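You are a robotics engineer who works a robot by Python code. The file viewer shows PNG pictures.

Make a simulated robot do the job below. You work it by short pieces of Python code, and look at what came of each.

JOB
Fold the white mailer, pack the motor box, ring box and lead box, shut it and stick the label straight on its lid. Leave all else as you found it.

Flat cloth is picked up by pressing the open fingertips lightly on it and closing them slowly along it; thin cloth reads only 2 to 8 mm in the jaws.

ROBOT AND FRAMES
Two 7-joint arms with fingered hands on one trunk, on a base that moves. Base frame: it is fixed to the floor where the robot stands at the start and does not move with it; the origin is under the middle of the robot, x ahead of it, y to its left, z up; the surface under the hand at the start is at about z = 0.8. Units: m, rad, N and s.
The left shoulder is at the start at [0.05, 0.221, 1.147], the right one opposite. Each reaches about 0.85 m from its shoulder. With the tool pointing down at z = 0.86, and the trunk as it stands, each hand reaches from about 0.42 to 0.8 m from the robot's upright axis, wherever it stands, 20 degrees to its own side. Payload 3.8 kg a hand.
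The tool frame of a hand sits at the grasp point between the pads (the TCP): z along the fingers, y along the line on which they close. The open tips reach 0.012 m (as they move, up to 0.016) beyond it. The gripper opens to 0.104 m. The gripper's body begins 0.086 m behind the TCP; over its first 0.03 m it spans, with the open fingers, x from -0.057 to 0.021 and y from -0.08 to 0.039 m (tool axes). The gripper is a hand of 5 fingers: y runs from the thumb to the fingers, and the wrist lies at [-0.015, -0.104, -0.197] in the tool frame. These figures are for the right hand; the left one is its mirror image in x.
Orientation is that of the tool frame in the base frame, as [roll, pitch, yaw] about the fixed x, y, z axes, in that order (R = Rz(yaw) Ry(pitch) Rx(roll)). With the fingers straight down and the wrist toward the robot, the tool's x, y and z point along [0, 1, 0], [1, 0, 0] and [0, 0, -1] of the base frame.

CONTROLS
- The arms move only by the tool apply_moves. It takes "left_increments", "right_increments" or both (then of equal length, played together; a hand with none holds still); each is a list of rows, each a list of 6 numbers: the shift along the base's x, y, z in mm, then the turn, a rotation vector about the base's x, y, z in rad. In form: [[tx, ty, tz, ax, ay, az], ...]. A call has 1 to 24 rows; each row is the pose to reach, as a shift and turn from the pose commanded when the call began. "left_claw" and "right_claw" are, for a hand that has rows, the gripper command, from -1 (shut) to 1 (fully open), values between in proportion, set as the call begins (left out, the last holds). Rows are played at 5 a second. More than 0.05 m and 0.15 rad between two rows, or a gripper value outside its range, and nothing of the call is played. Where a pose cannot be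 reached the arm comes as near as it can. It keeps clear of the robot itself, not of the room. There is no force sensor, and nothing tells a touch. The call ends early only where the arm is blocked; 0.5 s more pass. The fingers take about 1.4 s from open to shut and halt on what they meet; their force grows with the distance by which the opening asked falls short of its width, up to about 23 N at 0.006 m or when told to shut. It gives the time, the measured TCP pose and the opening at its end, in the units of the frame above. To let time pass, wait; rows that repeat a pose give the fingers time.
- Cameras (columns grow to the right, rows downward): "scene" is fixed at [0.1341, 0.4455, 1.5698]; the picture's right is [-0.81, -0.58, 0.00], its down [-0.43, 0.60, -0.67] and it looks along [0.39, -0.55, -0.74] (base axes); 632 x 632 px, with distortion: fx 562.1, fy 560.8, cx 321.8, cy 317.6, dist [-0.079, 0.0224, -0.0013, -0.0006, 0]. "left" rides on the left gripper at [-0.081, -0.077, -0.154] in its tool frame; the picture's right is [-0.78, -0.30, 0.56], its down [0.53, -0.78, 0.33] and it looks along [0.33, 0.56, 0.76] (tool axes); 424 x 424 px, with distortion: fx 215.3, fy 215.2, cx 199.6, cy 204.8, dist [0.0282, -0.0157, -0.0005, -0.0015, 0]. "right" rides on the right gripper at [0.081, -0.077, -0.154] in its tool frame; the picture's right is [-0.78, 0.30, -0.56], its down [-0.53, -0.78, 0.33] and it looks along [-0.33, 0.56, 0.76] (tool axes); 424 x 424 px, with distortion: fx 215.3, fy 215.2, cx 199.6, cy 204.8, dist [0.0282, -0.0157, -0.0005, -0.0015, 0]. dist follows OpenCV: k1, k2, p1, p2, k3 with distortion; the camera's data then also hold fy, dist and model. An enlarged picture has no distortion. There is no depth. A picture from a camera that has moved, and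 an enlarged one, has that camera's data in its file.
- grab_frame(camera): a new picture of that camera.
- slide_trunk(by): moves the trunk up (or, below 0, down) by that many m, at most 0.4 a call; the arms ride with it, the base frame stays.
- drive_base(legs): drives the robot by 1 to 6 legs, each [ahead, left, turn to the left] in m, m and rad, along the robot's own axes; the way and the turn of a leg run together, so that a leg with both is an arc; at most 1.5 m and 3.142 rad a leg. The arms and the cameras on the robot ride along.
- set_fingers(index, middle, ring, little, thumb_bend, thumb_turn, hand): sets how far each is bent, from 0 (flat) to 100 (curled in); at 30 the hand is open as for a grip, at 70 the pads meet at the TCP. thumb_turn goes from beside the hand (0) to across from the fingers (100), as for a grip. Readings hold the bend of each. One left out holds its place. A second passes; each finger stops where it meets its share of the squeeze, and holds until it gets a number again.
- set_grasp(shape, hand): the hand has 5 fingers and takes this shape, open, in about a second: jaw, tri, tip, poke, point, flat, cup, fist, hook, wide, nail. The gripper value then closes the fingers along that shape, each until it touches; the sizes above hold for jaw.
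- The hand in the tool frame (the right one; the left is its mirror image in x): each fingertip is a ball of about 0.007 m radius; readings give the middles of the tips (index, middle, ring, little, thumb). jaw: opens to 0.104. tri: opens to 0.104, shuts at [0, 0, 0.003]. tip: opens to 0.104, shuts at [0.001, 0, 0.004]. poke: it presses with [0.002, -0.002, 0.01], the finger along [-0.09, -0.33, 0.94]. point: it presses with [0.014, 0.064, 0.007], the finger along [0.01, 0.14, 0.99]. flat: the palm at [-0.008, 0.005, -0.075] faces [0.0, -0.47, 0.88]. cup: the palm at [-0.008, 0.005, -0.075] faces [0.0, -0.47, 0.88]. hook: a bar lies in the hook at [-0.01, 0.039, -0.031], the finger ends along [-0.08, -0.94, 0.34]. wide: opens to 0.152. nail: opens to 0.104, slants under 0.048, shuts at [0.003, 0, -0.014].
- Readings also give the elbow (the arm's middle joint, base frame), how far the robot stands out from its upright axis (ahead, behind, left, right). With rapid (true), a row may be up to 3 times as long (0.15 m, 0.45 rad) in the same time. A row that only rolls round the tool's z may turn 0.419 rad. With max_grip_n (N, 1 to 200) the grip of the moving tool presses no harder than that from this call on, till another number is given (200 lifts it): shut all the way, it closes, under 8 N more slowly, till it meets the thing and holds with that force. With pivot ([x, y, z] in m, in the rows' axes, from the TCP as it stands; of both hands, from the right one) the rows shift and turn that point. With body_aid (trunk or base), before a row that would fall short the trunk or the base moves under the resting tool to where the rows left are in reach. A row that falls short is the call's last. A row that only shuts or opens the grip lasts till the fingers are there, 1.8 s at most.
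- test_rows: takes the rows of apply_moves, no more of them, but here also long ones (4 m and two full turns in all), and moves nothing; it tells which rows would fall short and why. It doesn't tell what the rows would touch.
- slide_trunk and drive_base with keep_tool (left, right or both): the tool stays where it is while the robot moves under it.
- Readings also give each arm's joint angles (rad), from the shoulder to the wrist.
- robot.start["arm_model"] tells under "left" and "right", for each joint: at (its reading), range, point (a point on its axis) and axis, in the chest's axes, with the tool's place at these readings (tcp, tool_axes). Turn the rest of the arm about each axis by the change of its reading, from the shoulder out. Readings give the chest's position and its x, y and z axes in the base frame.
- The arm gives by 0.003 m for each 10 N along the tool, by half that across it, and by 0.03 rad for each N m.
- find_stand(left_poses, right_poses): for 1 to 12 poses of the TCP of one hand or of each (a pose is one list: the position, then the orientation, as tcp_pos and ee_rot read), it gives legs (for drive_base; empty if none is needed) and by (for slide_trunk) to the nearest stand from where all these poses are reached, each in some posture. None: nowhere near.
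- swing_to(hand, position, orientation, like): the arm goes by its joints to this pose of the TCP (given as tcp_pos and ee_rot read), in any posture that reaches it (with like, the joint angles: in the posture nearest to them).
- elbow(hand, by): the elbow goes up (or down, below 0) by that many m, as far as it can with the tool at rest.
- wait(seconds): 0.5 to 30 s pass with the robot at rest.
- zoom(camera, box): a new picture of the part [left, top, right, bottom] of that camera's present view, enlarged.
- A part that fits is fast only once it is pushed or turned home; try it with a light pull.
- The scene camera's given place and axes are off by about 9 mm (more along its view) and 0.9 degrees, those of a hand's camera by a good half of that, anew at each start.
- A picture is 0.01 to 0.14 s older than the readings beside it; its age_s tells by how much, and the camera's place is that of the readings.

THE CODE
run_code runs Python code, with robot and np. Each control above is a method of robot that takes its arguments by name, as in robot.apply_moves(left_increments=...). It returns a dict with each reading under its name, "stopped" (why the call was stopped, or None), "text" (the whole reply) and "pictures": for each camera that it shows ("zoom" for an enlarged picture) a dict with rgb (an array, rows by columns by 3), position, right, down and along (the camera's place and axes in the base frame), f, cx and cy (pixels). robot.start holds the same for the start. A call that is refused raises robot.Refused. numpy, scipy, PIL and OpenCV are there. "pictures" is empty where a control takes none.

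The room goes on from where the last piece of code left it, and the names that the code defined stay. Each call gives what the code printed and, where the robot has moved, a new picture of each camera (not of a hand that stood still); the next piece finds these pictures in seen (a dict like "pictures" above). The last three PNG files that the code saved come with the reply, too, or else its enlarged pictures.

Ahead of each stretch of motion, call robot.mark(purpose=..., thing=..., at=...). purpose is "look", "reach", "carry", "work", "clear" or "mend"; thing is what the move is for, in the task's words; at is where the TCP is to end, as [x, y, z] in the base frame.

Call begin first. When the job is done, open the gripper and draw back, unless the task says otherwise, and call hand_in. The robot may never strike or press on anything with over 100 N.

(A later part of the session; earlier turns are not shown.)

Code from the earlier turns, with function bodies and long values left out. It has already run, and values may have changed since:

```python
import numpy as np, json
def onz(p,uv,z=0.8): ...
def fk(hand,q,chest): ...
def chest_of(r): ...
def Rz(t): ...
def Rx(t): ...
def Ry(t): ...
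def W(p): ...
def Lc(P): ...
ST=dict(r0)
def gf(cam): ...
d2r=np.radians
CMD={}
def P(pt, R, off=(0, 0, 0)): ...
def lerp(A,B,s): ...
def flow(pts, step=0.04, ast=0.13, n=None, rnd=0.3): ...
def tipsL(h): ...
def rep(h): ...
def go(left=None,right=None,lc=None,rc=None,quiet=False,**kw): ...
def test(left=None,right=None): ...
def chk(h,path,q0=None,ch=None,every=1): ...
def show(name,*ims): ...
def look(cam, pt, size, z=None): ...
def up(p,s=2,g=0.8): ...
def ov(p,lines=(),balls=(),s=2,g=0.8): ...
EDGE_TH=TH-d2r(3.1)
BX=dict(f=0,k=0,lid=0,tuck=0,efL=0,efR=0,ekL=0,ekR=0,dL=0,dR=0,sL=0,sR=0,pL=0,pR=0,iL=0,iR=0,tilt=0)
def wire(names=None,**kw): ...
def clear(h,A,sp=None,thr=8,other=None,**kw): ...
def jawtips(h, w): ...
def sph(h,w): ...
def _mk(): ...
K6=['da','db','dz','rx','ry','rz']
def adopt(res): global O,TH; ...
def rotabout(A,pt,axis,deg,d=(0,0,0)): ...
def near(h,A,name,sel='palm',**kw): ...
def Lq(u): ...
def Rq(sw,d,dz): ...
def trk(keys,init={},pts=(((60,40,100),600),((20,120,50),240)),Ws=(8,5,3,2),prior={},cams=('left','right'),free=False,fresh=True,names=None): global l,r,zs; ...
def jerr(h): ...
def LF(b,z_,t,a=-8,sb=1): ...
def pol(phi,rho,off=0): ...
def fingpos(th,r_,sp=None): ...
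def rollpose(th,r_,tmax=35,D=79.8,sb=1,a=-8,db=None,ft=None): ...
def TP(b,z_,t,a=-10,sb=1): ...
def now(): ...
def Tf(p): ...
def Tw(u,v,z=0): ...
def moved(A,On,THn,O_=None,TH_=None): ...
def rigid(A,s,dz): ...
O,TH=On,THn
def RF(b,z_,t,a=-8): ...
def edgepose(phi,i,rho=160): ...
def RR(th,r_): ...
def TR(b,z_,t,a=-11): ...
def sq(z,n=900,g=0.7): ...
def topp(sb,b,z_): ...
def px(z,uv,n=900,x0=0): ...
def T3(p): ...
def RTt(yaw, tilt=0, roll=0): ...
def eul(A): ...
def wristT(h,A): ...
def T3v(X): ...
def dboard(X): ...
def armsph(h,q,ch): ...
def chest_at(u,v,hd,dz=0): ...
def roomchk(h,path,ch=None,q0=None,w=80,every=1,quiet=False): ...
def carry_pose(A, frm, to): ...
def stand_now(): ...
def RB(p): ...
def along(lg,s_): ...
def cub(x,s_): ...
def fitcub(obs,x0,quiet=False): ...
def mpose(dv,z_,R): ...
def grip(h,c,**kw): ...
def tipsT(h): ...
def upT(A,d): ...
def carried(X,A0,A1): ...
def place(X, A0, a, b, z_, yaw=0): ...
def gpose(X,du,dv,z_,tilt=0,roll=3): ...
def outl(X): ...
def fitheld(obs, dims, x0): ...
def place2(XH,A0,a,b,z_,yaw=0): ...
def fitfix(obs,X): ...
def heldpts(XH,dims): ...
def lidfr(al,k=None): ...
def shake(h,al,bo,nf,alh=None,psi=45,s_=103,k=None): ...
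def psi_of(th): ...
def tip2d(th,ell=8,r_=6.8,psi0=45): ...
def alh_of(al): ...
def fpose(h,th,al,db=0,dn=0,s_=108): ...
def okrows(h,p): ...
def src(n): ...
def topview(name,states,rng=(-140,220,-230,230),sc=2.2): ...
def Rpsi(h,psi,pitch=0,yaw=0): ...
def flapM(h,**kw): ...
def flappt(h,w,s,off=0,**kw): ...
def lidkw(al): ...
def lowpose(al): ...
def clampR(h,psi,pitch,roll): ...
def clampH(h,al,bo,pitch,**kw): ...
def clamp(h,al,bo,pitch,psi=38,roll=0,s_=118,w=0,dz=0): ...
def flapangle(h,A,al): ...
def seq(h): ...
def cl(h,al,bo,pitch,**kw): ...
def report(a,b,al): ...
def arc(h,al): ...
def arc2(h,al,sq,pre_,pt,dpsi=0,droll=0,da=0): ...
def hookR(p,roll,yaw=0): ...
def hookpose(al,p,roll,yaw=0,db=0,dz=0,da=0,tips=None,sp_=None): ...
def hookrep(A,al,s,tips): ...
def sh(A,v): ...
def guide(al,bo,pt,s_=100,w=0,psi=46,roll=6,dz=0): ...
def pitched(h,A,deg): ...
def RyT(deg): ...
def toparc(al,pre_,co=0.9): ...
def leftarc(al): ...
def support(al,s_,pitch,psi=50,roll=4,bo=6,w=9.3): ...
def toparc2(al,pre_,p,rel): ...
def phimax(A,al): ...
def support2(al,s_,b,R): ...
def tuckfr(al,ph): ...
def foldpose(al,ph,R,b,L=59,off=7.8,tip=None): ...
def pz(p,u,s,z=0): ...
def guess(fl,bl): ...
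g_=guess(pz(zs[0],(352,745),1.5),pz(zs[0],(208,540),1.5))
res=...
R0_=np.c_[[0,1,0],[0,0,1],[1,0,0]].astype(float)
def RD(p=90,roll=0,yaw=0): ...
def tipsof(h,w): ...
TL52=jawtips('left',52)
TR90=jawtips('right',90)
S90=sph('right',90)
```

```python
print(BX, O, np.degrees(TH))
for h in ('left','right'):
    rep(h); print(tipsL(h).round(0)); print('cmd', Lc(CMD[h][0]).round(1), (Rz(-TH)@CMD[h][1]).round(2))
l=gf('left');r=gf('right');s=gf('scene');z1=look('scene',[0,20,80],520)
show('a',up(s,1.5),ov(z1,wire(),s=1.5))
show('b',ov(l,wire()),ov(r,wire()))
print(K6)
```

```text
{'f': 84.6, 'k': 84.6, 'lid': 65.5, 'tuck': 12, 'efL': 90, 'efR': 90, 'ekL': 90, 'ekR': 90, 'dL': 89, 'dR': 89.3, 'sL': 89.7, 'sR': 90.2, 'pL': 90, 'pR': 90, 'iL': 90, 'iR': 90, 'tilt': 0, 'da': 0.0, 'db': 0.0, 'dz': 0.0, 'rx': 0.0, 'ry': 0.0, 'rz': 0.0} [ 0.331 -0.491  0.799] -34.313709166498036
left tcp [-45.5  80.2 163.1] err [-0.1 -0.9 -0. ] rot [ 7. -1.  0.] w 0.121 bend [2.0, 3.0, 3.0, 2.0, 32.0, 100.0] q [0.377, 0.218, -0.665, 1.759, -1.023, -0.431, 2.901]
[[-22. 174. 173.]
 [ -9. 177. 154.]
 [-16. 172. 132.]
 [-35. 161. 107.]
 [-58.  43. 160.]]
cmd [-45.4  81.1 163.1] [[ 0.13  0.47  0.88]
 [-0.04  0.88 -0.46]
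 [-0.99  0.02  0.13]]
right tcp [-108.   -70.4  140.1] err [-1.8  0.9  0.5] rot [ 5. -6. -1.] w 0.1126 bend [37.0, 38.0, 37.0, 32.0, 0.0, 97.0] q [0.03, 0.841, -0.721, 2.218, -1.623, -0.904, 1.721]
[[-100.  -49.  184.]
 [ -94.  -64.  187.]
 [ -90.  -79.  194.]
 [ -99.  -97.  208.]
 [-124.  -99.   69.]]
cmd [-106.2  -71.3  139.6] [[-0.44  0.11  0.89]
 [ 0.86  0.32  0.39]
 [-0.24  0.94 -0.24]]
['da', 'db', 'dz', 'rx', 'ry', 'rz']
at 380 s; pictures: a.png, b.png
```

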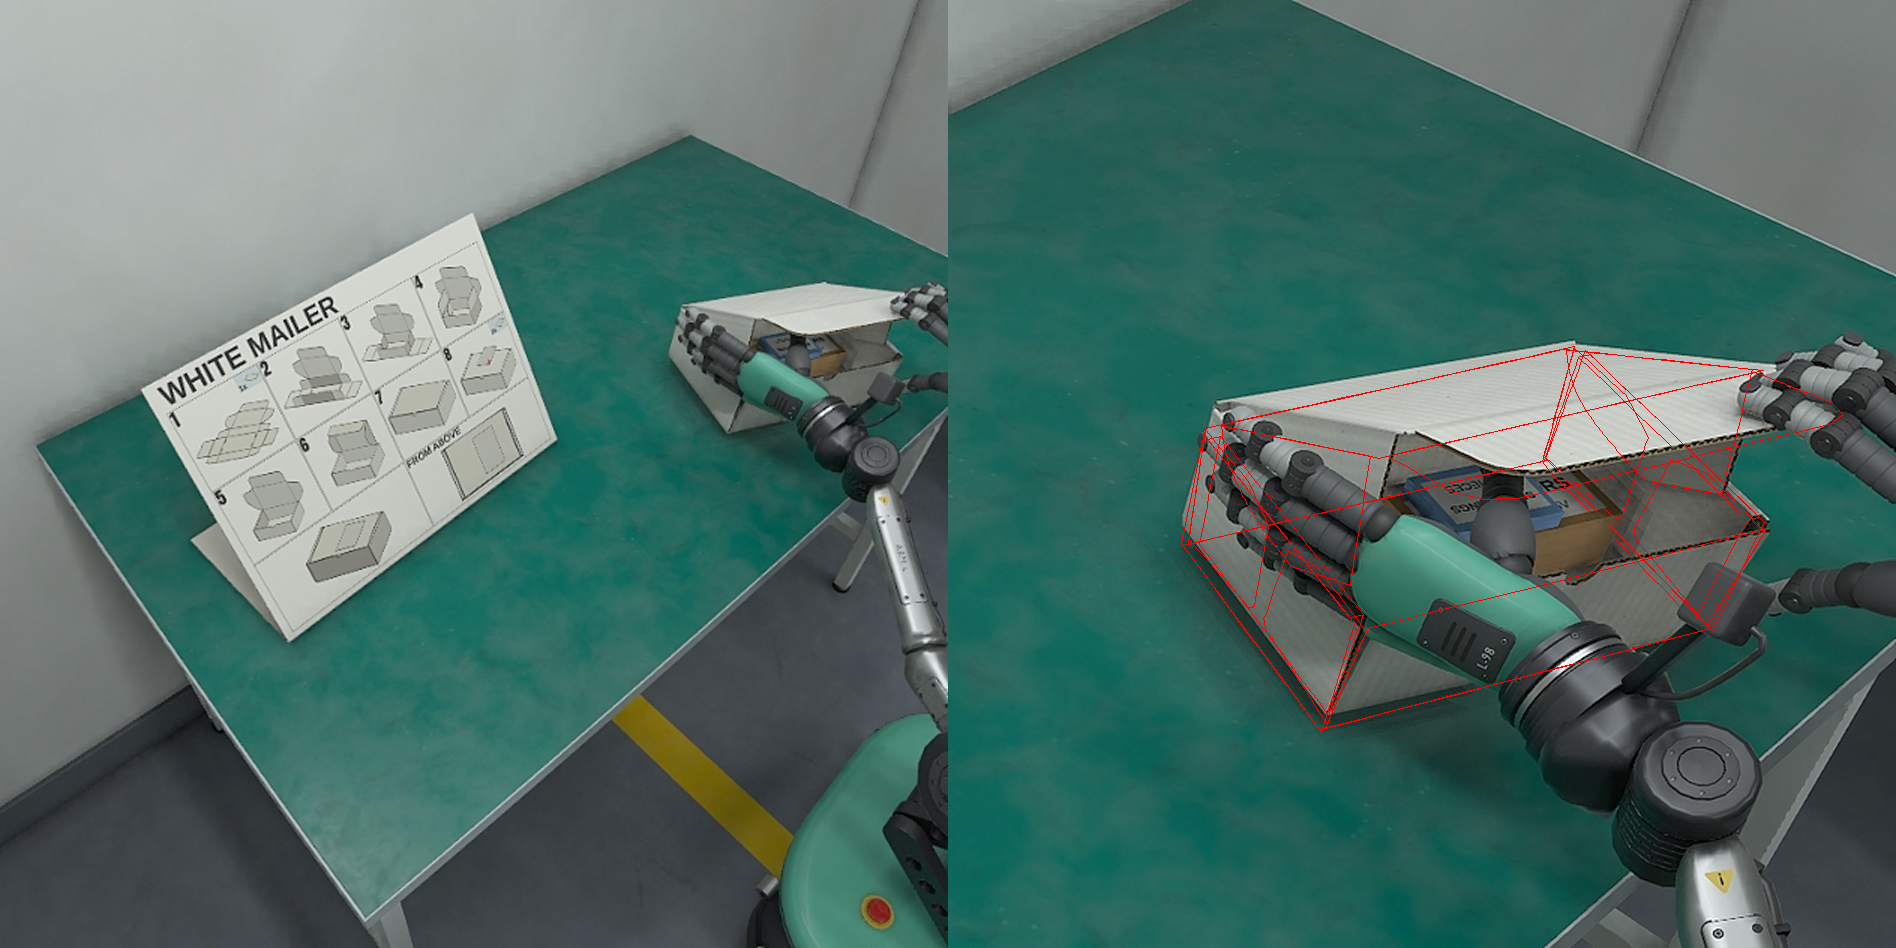

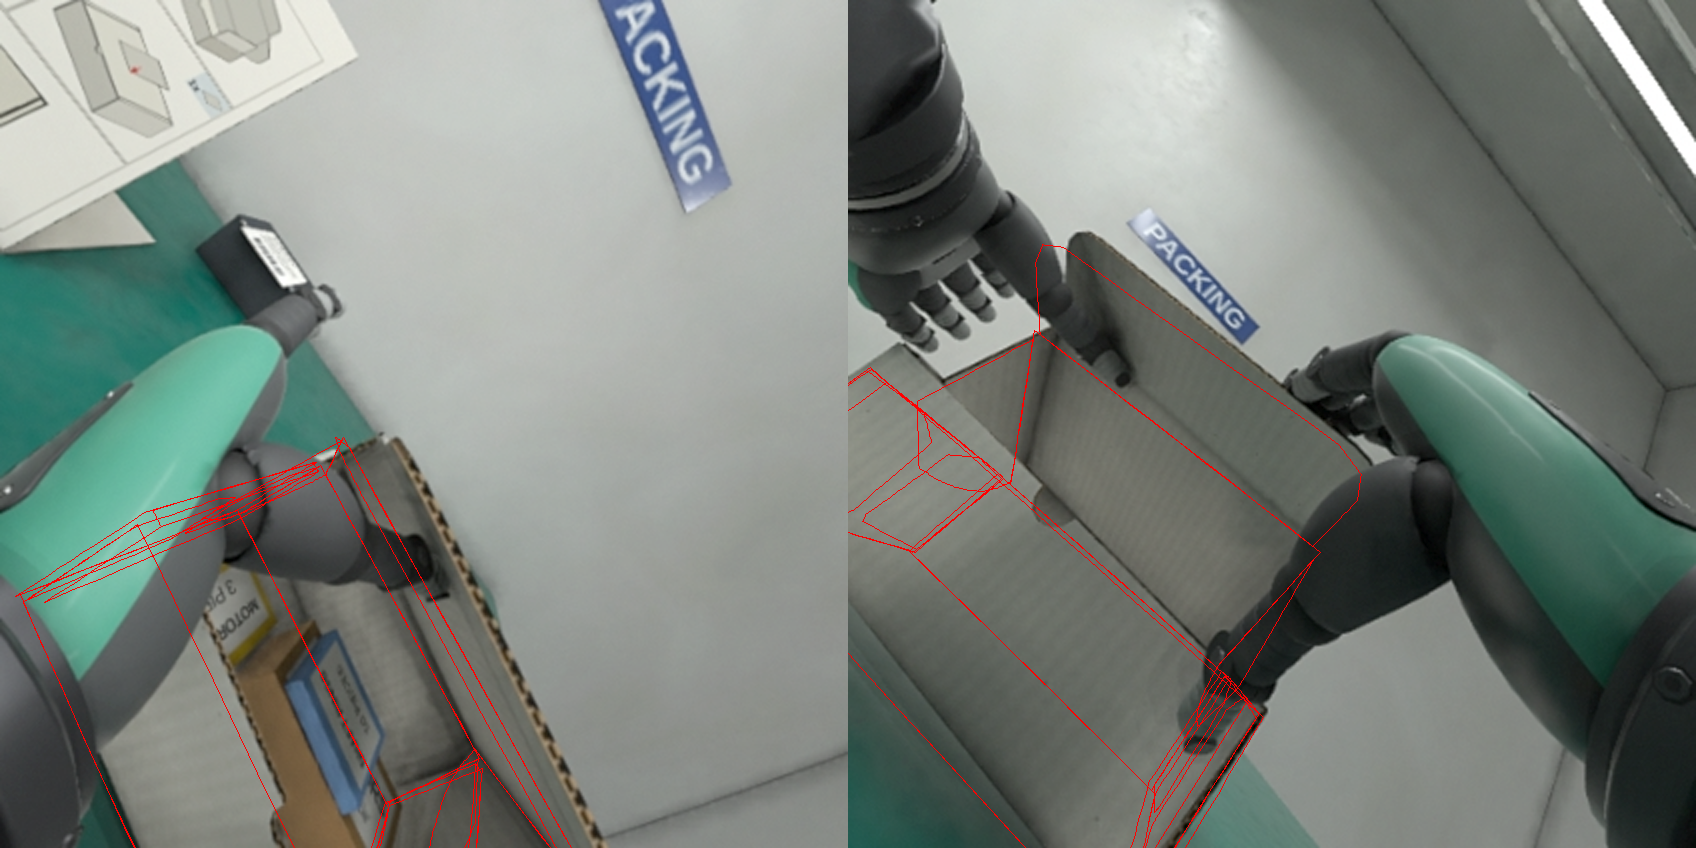

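```python
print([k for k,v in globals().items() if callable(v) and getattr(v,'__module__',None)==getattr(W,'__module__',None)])
print('TL52',TL52.round(0),'TR90',TR90.round(0))
def al2(al,ph): return dict(lid=180-BX['k']-al,tuck=ph)
HK=P([96,-94,62],RD(85,30,22),TR90[0])
HW=sh(HK,[-28,0,30])
for al in (0,20,35,48):
    print(al,'HK',clear('right',HK,sp=S90,**al2(al,6)),'HW',clear('right',HW,sp=S90,**al2(al,6)))
print('hook tips',Lc(TR90/1000@HK[1].T+HK[0]).round(0), Lc(HK[0]).round(0))
nm,C,rr=S90
X=Lc(C/1000@HK[1].T+HK[0])
for n in sorted(set(nm)):
    i=[j for j,m in enumerate(nm) if m==n];print(n,X[i].mean(0).round(0),rr[i].max())
```

```text
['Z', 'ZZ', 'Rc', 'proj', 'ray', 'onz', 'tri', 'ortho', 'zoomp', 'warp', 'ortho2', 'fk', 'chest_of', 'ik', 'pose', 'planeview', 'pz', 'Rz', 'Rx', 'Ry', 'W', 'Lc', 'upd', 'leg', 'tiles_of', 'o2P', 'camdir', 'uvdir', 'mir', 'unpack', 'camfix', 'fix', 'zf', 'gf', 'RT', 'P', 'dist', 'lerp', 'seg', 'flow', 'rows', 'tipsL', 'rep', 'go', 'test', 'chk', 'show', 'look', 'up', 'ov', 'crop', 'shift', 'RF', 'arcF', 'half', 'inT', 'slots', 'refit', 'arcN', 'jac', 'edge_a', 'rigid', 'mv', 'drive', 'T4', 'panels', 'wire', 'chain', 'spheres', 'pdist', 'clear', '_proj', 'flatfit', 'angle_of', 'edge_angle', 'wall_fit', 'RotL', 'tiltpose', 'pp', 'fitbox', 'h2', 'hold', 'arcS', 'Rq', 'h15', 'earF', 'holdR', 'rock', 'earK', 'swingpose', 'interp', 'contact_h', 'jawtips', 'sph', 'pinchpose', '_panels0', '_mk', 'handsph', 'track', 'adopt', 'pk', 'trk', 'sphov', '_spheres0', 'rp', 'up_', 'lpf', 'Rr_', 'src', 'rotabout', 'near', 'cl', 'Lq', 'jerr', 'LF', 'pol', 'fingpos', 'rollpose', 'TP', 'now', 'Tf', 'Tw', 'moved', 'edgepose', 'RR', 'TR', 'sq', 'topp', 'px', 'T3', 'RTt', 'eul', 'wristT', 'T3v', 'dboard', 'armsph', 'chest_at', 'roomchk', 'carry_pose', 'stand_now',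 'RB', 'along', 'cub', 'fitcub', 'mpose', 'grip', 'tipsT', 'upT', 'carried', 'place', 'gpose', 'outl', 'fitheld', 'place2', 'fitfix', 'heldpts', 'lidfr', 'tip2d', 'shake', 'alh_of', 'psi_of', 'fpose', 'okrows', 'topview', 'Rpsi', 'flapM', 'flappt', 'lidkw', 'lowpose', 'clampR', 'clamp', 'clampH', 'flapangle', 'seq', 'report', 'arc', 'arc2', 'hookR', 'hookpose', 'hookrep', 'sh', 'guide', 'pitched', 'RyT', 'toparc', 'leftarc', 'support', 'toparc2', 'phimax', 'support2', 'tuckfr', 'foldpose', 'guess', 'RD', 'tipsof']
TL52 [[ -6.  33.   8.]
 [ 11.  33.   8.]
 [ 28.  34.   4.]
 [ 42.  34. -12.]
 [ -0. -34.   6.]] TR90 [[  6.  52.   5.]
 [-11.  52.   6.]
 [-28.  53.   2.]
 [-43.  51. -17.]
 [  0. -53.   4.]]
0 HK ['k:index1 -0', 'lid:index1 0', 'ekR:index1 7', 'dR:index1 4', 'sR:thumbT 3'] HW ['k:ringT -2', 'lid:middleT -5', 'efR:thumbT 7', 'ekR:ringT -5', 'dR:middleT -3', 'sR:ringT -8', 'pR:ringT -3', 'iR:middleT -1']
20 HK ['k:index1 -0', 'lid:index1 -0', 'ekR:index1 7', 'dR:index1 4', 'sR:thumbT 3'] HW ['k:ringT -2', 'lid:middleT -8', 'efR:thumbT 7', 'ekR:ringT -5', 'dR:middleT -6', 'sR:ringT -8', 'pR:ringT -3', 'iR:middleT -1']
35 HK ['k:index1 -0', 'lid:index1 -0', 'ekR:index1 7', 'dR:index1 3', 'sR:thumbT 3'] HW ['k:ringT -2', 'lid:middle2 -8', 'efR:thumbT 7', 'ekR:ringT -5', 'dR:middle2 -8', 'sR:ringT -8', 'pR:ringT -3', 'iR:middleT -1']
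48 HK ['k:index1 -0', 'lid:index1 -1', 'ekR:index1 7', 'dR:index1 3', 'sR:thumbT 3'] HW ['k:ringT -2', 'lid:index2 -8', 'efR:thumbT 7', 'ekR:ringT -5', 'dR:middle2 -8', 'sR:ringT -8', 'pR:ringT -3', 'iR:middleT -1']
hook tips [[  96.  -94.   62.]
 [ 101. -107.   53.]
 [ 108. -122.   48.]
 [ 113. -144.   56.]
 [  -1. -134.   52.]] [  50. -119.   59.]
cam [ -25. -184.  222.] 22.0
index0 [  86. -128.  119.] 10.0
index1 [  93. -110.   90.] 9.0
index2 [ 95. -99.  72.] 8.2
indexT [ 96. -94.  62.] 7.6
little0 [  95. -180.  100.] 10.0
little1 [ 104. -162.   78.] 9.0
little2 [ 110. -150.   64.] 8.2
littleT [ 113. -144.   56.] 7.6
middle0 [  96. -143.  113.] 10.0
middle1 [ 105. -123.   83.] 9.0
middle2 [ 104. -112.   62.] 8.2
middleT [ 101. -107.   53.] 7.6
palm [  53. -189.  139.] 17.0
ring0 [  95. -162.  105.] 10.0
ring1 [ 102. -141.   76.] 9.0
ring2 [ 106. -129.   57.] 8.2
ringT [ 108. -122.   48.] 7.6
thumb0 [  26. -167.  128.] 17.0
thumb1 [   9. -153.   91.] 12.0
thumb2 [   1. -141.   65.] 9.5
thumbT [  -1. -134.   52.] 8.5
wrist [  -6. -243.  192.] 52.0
at 380 s; pictures: none, as the robot has not moved
```

```python
SL52=sph('left',52)
A=P([0,0,0],RD(90),TL52[1]);nm,C,rr=SL52;X=Lc(C/1000@A[1].T+A[0])
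for n in sorted(set(nm)):
    i=[j for j,m in enumerate(nm) if m==n]
    if n[:3] in('mid','ind','thu','cam','wri','rin'): print(n,X[i].round(0).tolist()[:5],rr[i].max())
R0c=CMD['right'];L0c=CMD['left']
Rsb=P([100,-150,150],RD(80,30,22),TR90[0])
Rp=flow([R0c,sh(R0c,[-12,-5,45]),(sh(R0c,[-5,-95,75])[0],lerp(R0c,Rsb,0.25)[1]),(sh(Rsb,[-70,-50,30])[0],lerp(R0c,Rsb,0.75)[1]),Rsb],step=0.035)
print(len(Rp),okrows('right',Rp))
for i,A in enumerate(Rp):
    print(i,Lc(A[0]).round(0),[ (al,clear('right',A,sp=S90,thr=6,**al2(al,6))) for al in (30,38,48)])
q=chk('right',Rp,every=2)
```

```text
cam [[-108.0, -31.0, 173.0], [-110.0, -47.0, 173.0], [-112.0, -63.0, 172.0], [-115.0, -80.0, 172.0], [-117.0, -96.0, 172.0]] 22.0
index0 [[-3.0, -23.0, 83.0], [-1.0, -22.0, 73.0], [0.0, -21.0, 62.0], [2.0, -21.0, 52.0]] 10.0
index1 [[4.0, -20.0, 42.0], [4.0, -20.0, 36.0], [3.0, -19.0, 30.0], [3.0, -19.0, 24.0]] 9.0
index2 [[3.0, -18.0, 18.0], [2.0, -18.0, 13.0], [1.0, -18.0, 9.0], [1.0, -17.0, 5.0]] 8.2
indexT [[0.0, -17.0, 1.0]] 7.6
middle0 [[-1.0, -4.0, 87.0], [1.0, -3.0, 76.0], [4.0, -3.0, 65.0], [6.0, -2.0, 54.0]] 10.0
middle1 [[9.0, -2.0, 43.0], [8.0, -2.0, 36.0], [7.0, -1.0, 30.0], [7.0, -1.0, 23.0]] 9.0
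middle2 [[6.0, -1.0, 16.0], [4.0, -1.0, 12.0], [3.0, -0.0, 8.0], [1.0, -0.0, 4.0]] 8.2
middleT [[0.0, 0.0, 0.0]] 7.6
ring0 [[-6.0, 15.0, 89.0], [-3.0, 15.0, 79.0], [-1.0, 15.0, 68.0], [2.0, 16.0, 58.0]] 10.0
ring1 [[4.0, 16.0, 47.0], [4.0, 16.0, 41.0], [4.0, 16.0, 34.0], [4.0, 16.0, 28.0]] 9.0
ring2 [[4.0, 16.0, 21.0], [3.0, 16.0, 17.0], [3.0, 16.0, 13.0], [2.0, 16.0, 8.0]] 8.2
ringT [[1.0, 17.0, 4.0]] 7.6
thumb0 [[-60.0, -15.0, 106.0], [-63.0, -15.0, 94.0], [-65.0, -14.0, 82.0], [-68.0, -14.0, 70.0]] 17.0
thumb1 [[-71.0, -13.0, 58.0], [-71.0, -13.0, 50.0], [-72.0, -13.0, 42.0], [-72.0, -12.0, 34.0]] 12.0
thumb2 [[-73.0, -12.0, 25.0], [-71.0, -12.0, 20.0], [-70.0, -11.0, 14.0], [-68.0, -11.0, 8.0]] 9.5
thumbT [[-67.0, -11.0, 2.0]] 8.5
wrist [[-96.0, 4.0, 151.0], [-107.0, 4.0, 164.0], [-117.0, 4.0, 178.0], [-127.0, 4.0, 191.0], [-137.0, 4.0, 205.0]] 52.0
12 True
0 [-115.  -75.  173.] [(30, []), (38, ['tuck:middleT 1']), (48, [])]
1 [-117.  -97.  191.] [(30, []), (38, []), (48, [])]
2 [-114. -130.  202.] [(30, []), (38, []), (48, [])]
3 [-106. -161.  209.] [(30, []), (38, []), (48, [])]
4 [ -94. -175.  206.] [(30, []), (38, []), (48, [])]
5 [ -77. -187.  200.] [(30, []), (38, []), (48, [])]
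6 [ -59. -197.  192.] [(30, []), (38, []), (48, [])]
7 [ -41. -208.  184.] [(30, []), (38, []), (48, [])]
8 [ -25. -214.  177.] [(30, []), (38, []), (48, [])]
9 [  -0. -210.  166.] [(30, []), (38, []), (48, [])]
10 [  26. -191.  155.] [(30, []), (38, []), (48, [])]
11 [  53. -172.  143.] [(30, []), (38, []), (48, [])]
0 [ 0.01  0.89 -0.67  2.34 -1.52 -0.9   1.62] e0.0 elb [-363. -520.  149.] wr [-296. -199.  126.]
2 [-0.09  1.23 -0.54  2.46 -1.31 -1.01  1.85] e24.8 elb [-337. -568.  233.] wr [-284. -251.  158.]
4 [ 0.18  1.79 -0.74  2.46 -1.09 -1.01  2.44] e42.1 elb [-309. -576.  391.] wr [-237. -321.  196.]
6 [ 0.35  2.   -0.73  2.46 -0.72 -0.68  2.6 ] e16.9 elb [-334. -571.  453.] wr [-206. -340.  256.]
8 [ 0.3   2.06 -0.6   2.35 -0.48 -0.41  2.67] e0.0 elb [-334. -561.  473.] wr [-166. -351.  283.]
10 [-0.17  2.09 -0.13  2.04 -0.29 -0.13  2.77] e0.0 elb [-278. -523.  474.] wr [ -82. -334.  289.]
11 [-0.42  2.15  0.09  1.85 -0.22  0.02  2.84] e0.0 elb [-247. -494.  469.] wr [ -36. -318.  288.]
at 380 s; pictures: none, as the robot has not moved
```

```python
ch=chest_of(ST)
for h in('left','right'):
    pts=fk(h,np.array(ST[h+'_joint angles']),ch)[2];print(h,'shoulder',Lc(pts[1]).round(0),'elb',Lc(pts[3]).round(0),'wr',Lc(pts[5]).round(0))
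Rsb=P([105,-135,140],RD(80,30,22),TR90[0])
def mk(pt,s): return (W(pt),lerp(R0c,Rsb,s)[1])
Rp=flow([R0c,mk([-108,-80,185],0.05),mk([-75,-150,200],0.2),mk([-10,-190,185],0.55),Rsb],step=0.035)
print(len(Rp),okrows('right',Rp))
for i,A in enumerate(Rp):
    print(i,Lc(A[0]).round(0),[ (al,clear('right',A,sp=S90,thr=6,**al2(al,6))) for al in (30,38,48)])
q=chk('right',Rp,every=1)
test(right=Rp)
```

```text
left shoulder [-644.   75.  348.] elb [-582.  155.   72.] wr [-265.   80.  121.]
right shoulder [-453. -324.  348.] elb [-365. -509.  137.] wr [-289. -192.   93.]
12 True
0 [-107.  -78.  173.] [(30, []), (38, ['tuck:indexT -3']), (48, [])]
1 [ -97. -103.  190.] [(30, []), (38, []), (48, ['tuck:middleT -3'])]
2 [ -82. -134.  196.] [(30, []), (38, []), (48, ['tuck:indexT 3'])]
3 [ -66. -155.  197.] [(30, []), (38, []), (48, [])]
4 [ -49. -166.  194.] [(30, []), (38, []), (48, [])]
5 [ -31. -177.  190.] [(30, []), (38, []), (48, [])]
6 [ -14. -184.  184.] [(30, []), (38, []), (48, [])]
7 [   1. -183.  176.] [(30, []), (38, []), (48, [])]
8 [  15. -178.  166.] [(30, []), (38, []), (48, [])]
9 [  29. -171.  155.] [(30, []), (38, []), (48, [])]
10 [  44. -164.  144.] [(30, []), (38, []), (48, [])]
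11 [  58. -157.  133.] [(30, []), (38, []), (48, [])]
0 [ 0.01  0.91 -0.65  2.35 -1.43 -0.88  1.61] e0.0 elb [-359. -523.  153.] wr [-290. -202.  135.]
1 [-0.05  1.06 -0.52  2.45 -1.22 -0.9   1.63] e0.0 elb [-349. -549.  191.] wr [-281. -228.  166.]
2 [-0.12  1.28 -0.4   2.46 -1.12 -0.95  1.83] e8.4 elb [-332. -572.  249.] wr [-262. -259.  177.]
3 [-0.08  1.57 -0.41  2.46 -0.97 -1.01  2.08] e10.8 elb [-305. -577.  329.] wr [-241. -283.  196.]
4 [ 0.02  1.75 -0.45  2.46 -0.78 -0.96  2.24] e6.4 elb [-300. -572.  384.] wr [-223. -296.  220.]
5 [ 0.1   1.87 -0.47  2.44 -0.63 -0.85  2.35] e0.0 elb [-304. -566.  419.] wr [-206. -307.  242.]
6 [ 0.12  1.91 -0.44  2.37 -0.53 -0.69  2.42] e0.0 elb [-306. -564.  432.] wr [-179. -317.  255.]
7 [ 0.05  1.92 -0.33  2.29 -0.39 -0.55  2.44] e0.0 elb [-300. -558.  436.] wr [-153. -318.  266.]
8 [-0.11  1.97 -0.17  2.2  -0.27 -0.42  2.48] e0.0 elb [-286. -545.  446.] wr [-126. -315.  272.]
9 [-0.26  2.04 -0.02  2.09 -0.18 -0.3   2.55] e0.0 elb [-269. -526.  456.] wr [ -96. -311.  277.]
10 [-0.4   2.1   0.08  1.96 -0.11 -0.16  2.62] e0.0 elb [-252. -505.  462.] wr [ -64. -307.  279.]
11 [-0.52  2.17  0.17  1.82 -0.05 -0.    2.68] e0.0 elb [-235. -483.  464.] wr [ -31. -303.  278.]
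every row is in reach
right fingertips at the last pose, as now bent (base frame): [[0.341, -0.666, 0.938], [0.334, -0.675, 0.93], [0.332, -0.691, 0.926], [0.33, -0.714, 0.935], [0.214, -0.634, 0.926]]
at 380 s; pictures: scene, right
```

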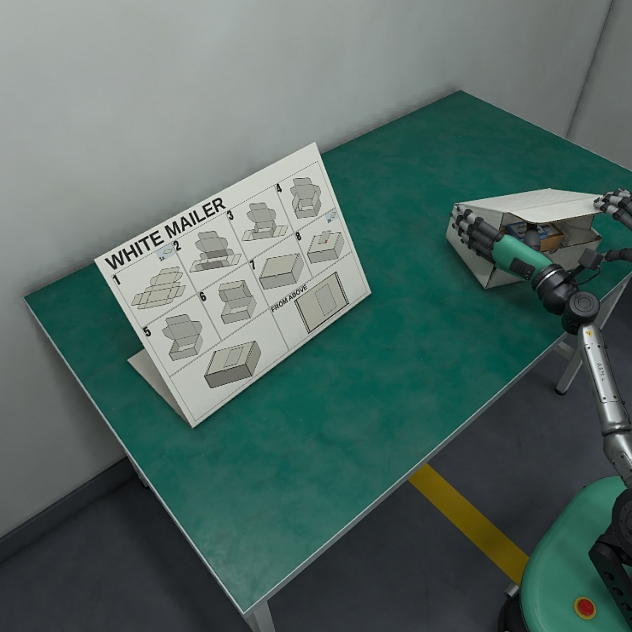

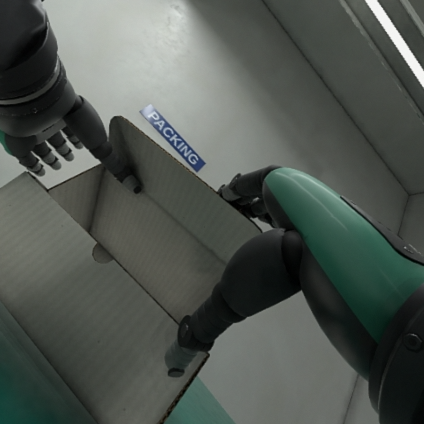

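```python
Lsb=P([-150,-10,245],RD(75),TL52[1])
L1=sh(L0c,[-30,75,0])
Lp1=[L0c,sh(L0c,[-2,5,-3]),sh(L0c,[-14,38,-3]),L1]
def mkl(pt,s): return (W(pt),lerp(L0c,Lsb,s)[1])
Lp2=flow([L1,mkl([-135,150,200],0.3),mkl([-175,70,240],0.7),Lsb],step=0.035)
print(len(Lp2),okrows('left',Lp1+Lp2))
for i,A in enumerate(Lp1): print(i,Lc(A[0]).round(0),[ (al,clear('left',A,thr=8,**al2(al,6))) for al in (30,38,48)])
for i,A in enumerate(Lp2): print(i,Lc(A[0]).round(0),[ (al,clear('left',A,sp=SL52,thr=12,**al2(al,6)),clear('left',A,thr=12,**al2(al,6))) for al in (30,38,48)])
q=chk('left',Lp1+Lp2,every=2)
test(left=Lp1+Lp2)
```

```text
14 True
0 [-45.  81. 163.] [(30, ['lid:thumbT 1', 'tuck:thumbT -8']), (38, []), (48, [])]
1 [-47.  86. 160.] [(30, ['lid:thumbT 2', 'tuck:thumbT -6']), (38, []), (48, [])]
2 [-59. 119. 160.] [(30, ['tuck:thumbT -2']), (38, []), (48, [])]
3 [-75. 156. 163.] [(30, []), (38, []), (48, [])]
0 [-90. 155. 172.] [(30, ['tuck:thumbT 11'], ['tuck:thumbT 10']), (38, [], []), (48, [], [])]
1 [-104.  153.  181.] [(30, [], []), (38, [], []), (48, [], [])]
2 [-118.  152.  189.] [(30, [], []), (38, [], []), (48, [], [])]
3 [-131.  146.  198.] [(30, [], []), (38, [], []), (48, [], [])]
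4 [-140.  137.  206.] [(30, [], []), (38, [], []), (48, [], [])]
5 [-148.  124.  213.] [(30, [], []), (38, [], []), (48, [], [])]
6 [-155.  110.  220.] [(30, [], []), (38, [], []), (48, [], [])]
7 [-162.   96.  227.] [(30, [], []), (38, [], []), (48, [], [])]
8 [-169.   81.  233.] [(30, [], []), (38, [], []), (48, [], [])]
9 [-174.   65.  238.] [(30, [], []), (38, [], []), (48, [], [])]
10 [-178.   44.  241.] [(30, [], []), (38, [], []), (48, [], [])]
11 [-180.   22.  242.] [(30, [], []), (38, [], []), (48, [], [])]
12 [-182.    1.  243.] [(30, [], []), (38, [], []), (48, [], [])]
13 [-184.  -21.  244.] [(30, [], []), (38, [], []), (48, [], [])]
0 [ 0.38  0.22 -0.66  1.76 -1.02 -0.43  2.9 ] e0.0 elb [-582.  154.   72.] wr [-265.   80.  120.]
2 [ 0.35  0.31 -0.61  1.79 -0.98 -0.38  2.94] e0.0 elb [-600.  176.   76.] wr [-279.  118.  117.]
4 [ 0.39  0.58 -0.64  1.93 -0.75 -0.41  2.84] e0.1 elb [-629.  243.  108.] wr [-311.  166.  141.]
6 [ 0.56  0.88 -0.8   2.1  -0.45 -0.49  2.62] e0.0 elb [-644.  310.  171.] wr [-339.  185.  187.]
8 [ 0.8   1.06 -0.97  2.23 -0.14 -0.56  2.33] e0.0 elb [-646.  343.  228.] wr [-357.  185.  235.]
10 [ 1.05  1.09 -1.11  2.32  0.2  -0.69  1.96] e0.0 elb [-631.  355.  261.] wr [-362.  165.  283.]
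12 [ 1.26  1.03 -1.18  2.38  0.47 -0.89  1.64] e0.0 elb [-601.  358.  283.] wr [-363.  135.  330.]
14 [ 1.44  0.87 -1.24  2.37  0.64 -1.15  1.44] e0.0 elb [-547.  348.  300.] wr [-356.   88.  368.]
16 [ 1.59  0.63 -1.3   2.3   0.75 -1.38  1.3 ] e0.0 elb [-481.  318.  326.] wr [-343.   27.  396.]
17 [ 1.66  0.5  -1.33  2.24  0.8  -1.48  1.25] e0.0 elb [-450.  296.  341.] wr [-336.   -6.  408.]
every row is in reach
left fingertips at the last pose, as now bent (base frame): [[0.232, -0.462, 1.089], [0.251, -0.45, 1.085], [0.256, -0.427, 1.089], [0.25, -0.397, 1.097], [0.141, -0.384, 1.028]]
at 380 s; pictures: scene
```

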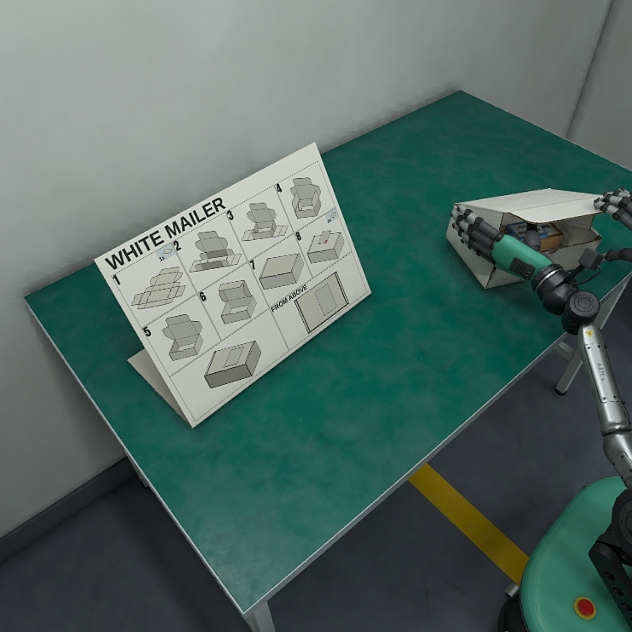

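```python
robot.mark(purpose='mend',thing='mailer lid',at=Rsb[0].tolist())
go(left=Lp1,right=Rp[:4],rc=0.73)
l=gf('left');r=gf('right');z1=look('scene',[0,20,110],520)
show('a',ov(z1,wire(**al2(40,6)),s=1.5));show('b',ov(l,wire(**al2(40,6))),ov(r,wire(**al2(40,6))))
```

```text
TEXT ["left joints allow a turn about the tool's z of: [0.349, -3.316]", "right joints allow a turn about the tool's z of: [0.0, -2.094]"]
left tcp [-74.4 156.2 163.1] err [ 1.   0.1 -0. ] rot [3. 1. 0.] w 0.1184 bend [2.0, 3.0, 3.0, 2.0, 32.0, 100.0] q [0.267, 0.298, -0.45, 1.836, -0.778, -0.257, 2.7]
right tcp [ -65.7 -154.2  197.3] err [-0.2  0.3  0.1] rot [ 2. -7. -2.] w 0.0898 bend [36.0, 35.0, 36.0, 36.0, 36.0, 98.0] q [-0.323, 1.628, -0.162, 2.508, -0.894, -1.07, 2.054]
at 382 s; pictures: scene, right, left, a.png, b.png
```

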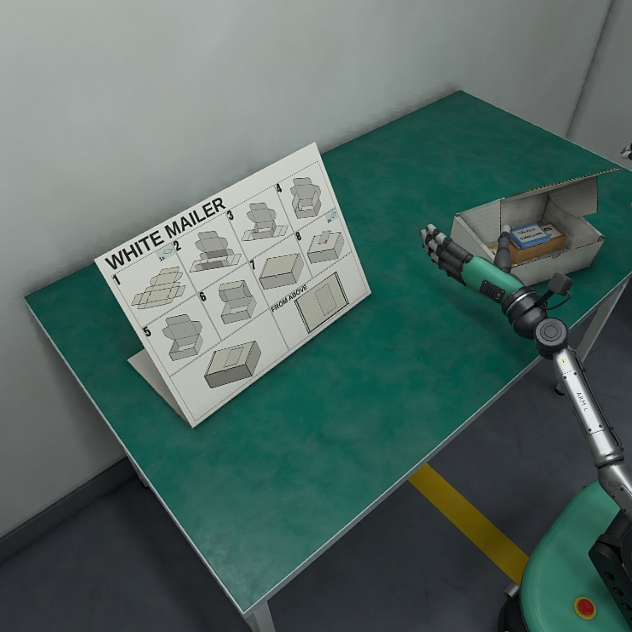

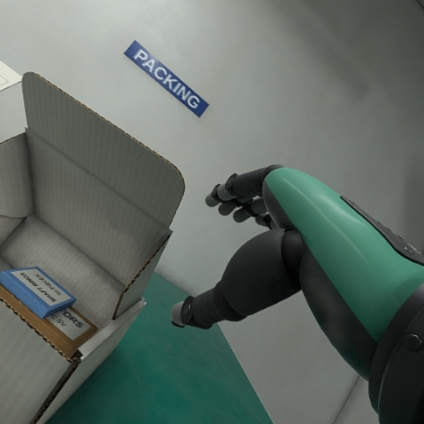

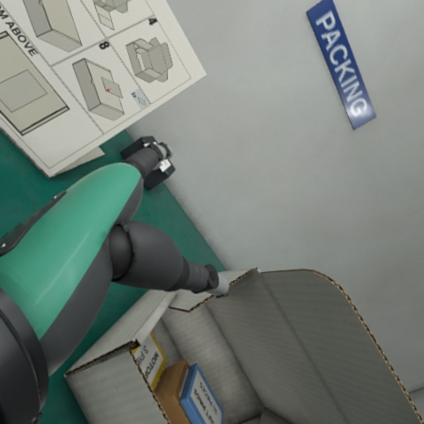

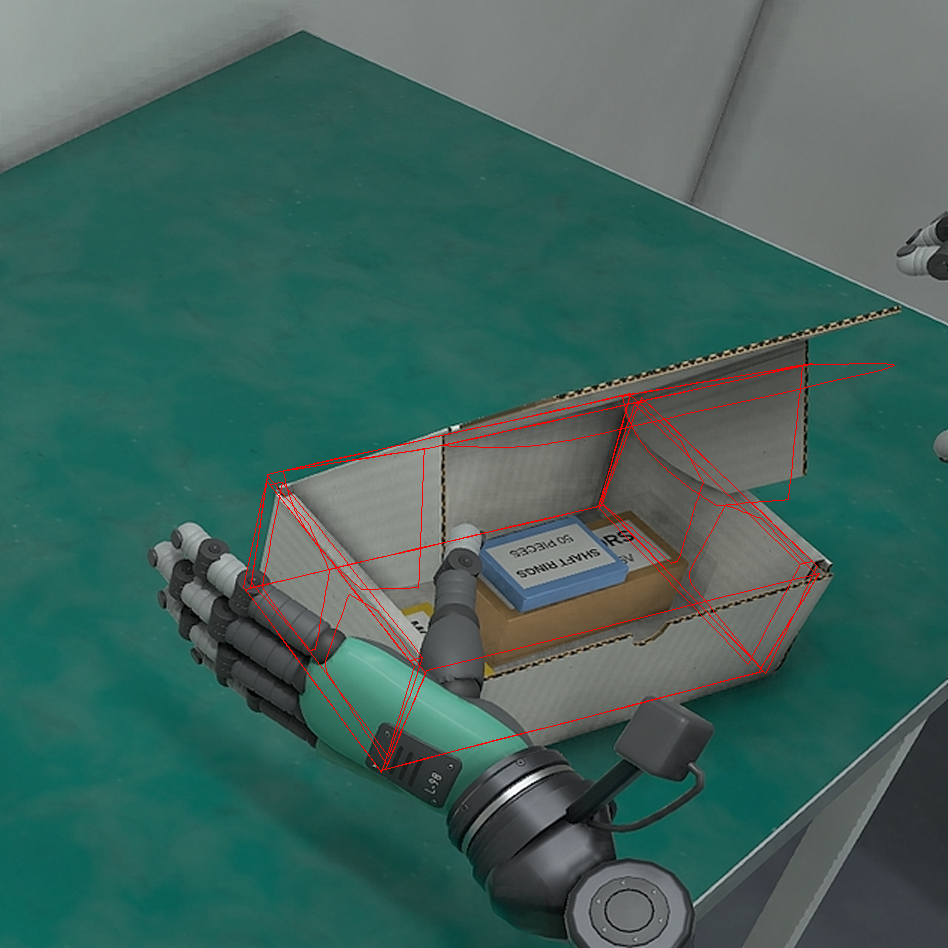

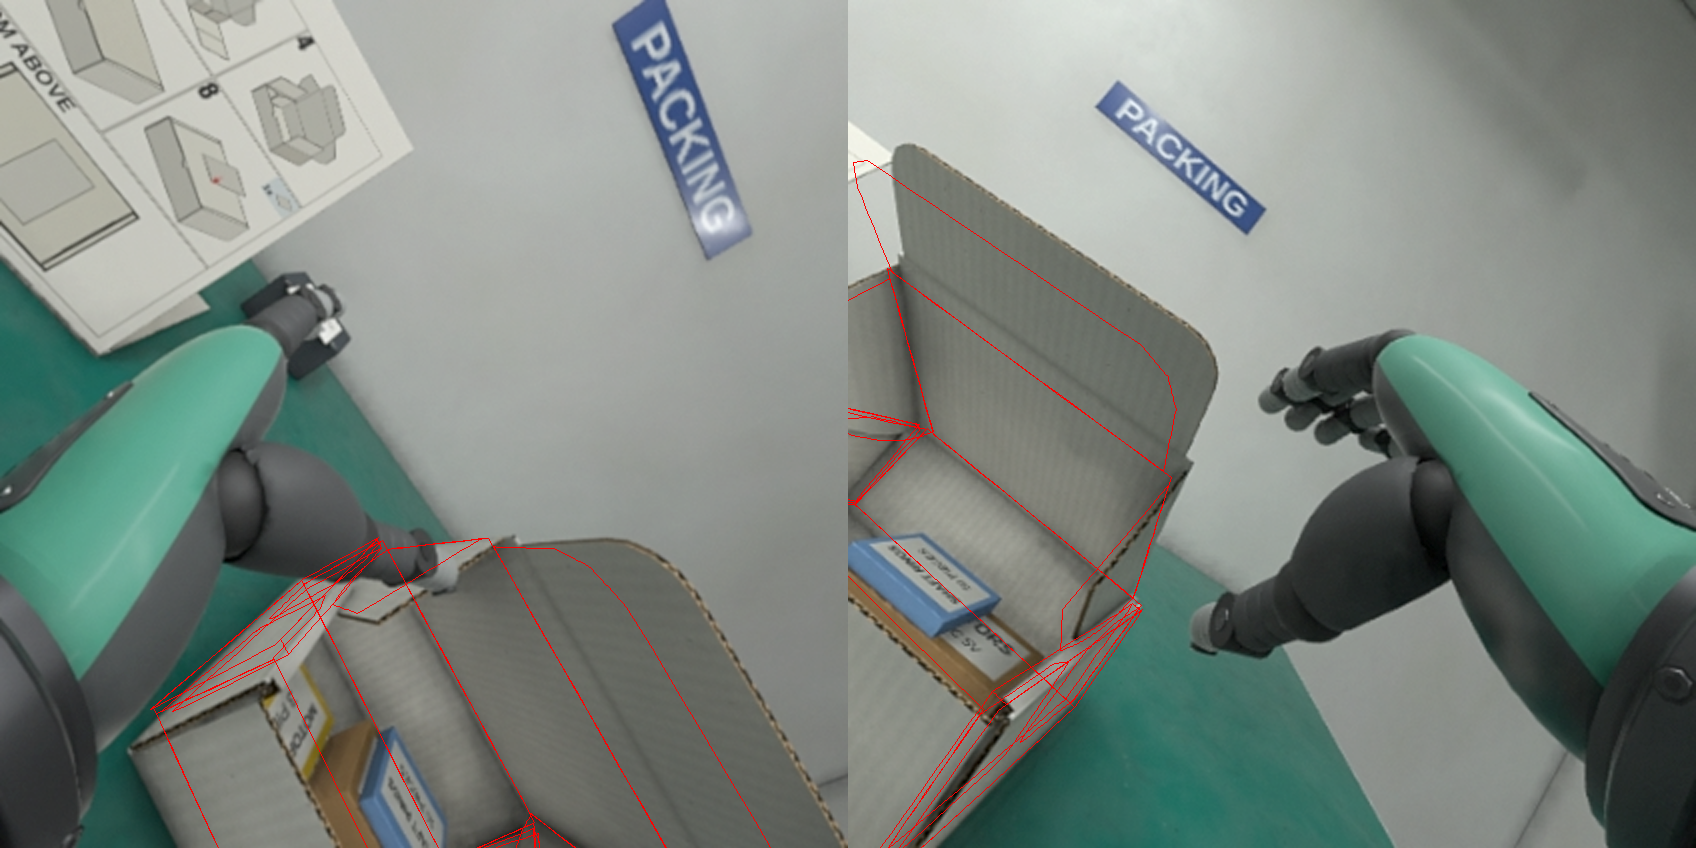

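```python
res=trk(['lid','tuck','dL','dR','k','f'],init=dict(da=-6,db=-3,rz=0,lid=180-84.6-48,tuck=5),pts=(((0,20,110),480),),Ws=(12,8,5,3,2))
print({k:round(v,1) for k,v in res.items()})
```

```text
{'da': -7.9, 'db': -3.1, 'dz': -0.0, 'rx': 0.0, 'ry': -0.0, 'rz': 3.0, 'lid': 50.1, 'tuck': -2.3, 'dL': 89.8, 'dR': 88.7, 'k': 84.5, 'f': 83.8} off [-0.2 -1.1 -1.   0.3  2.   0.3] n 210 med 0.25 inl 1.00
{'da': -7.9, 'db': -3.1, 'dz': -0.0, 'rx': 0.0, 'ry': -0.0, 'rz': 3.0, 'lid': 50.1, 'tuck': -2.3, 'dL': 89.8, 'dR': 88.7, 'k': 84.5, 'f': 83.8}
at 382 s; pictures: a.png, b.png
```

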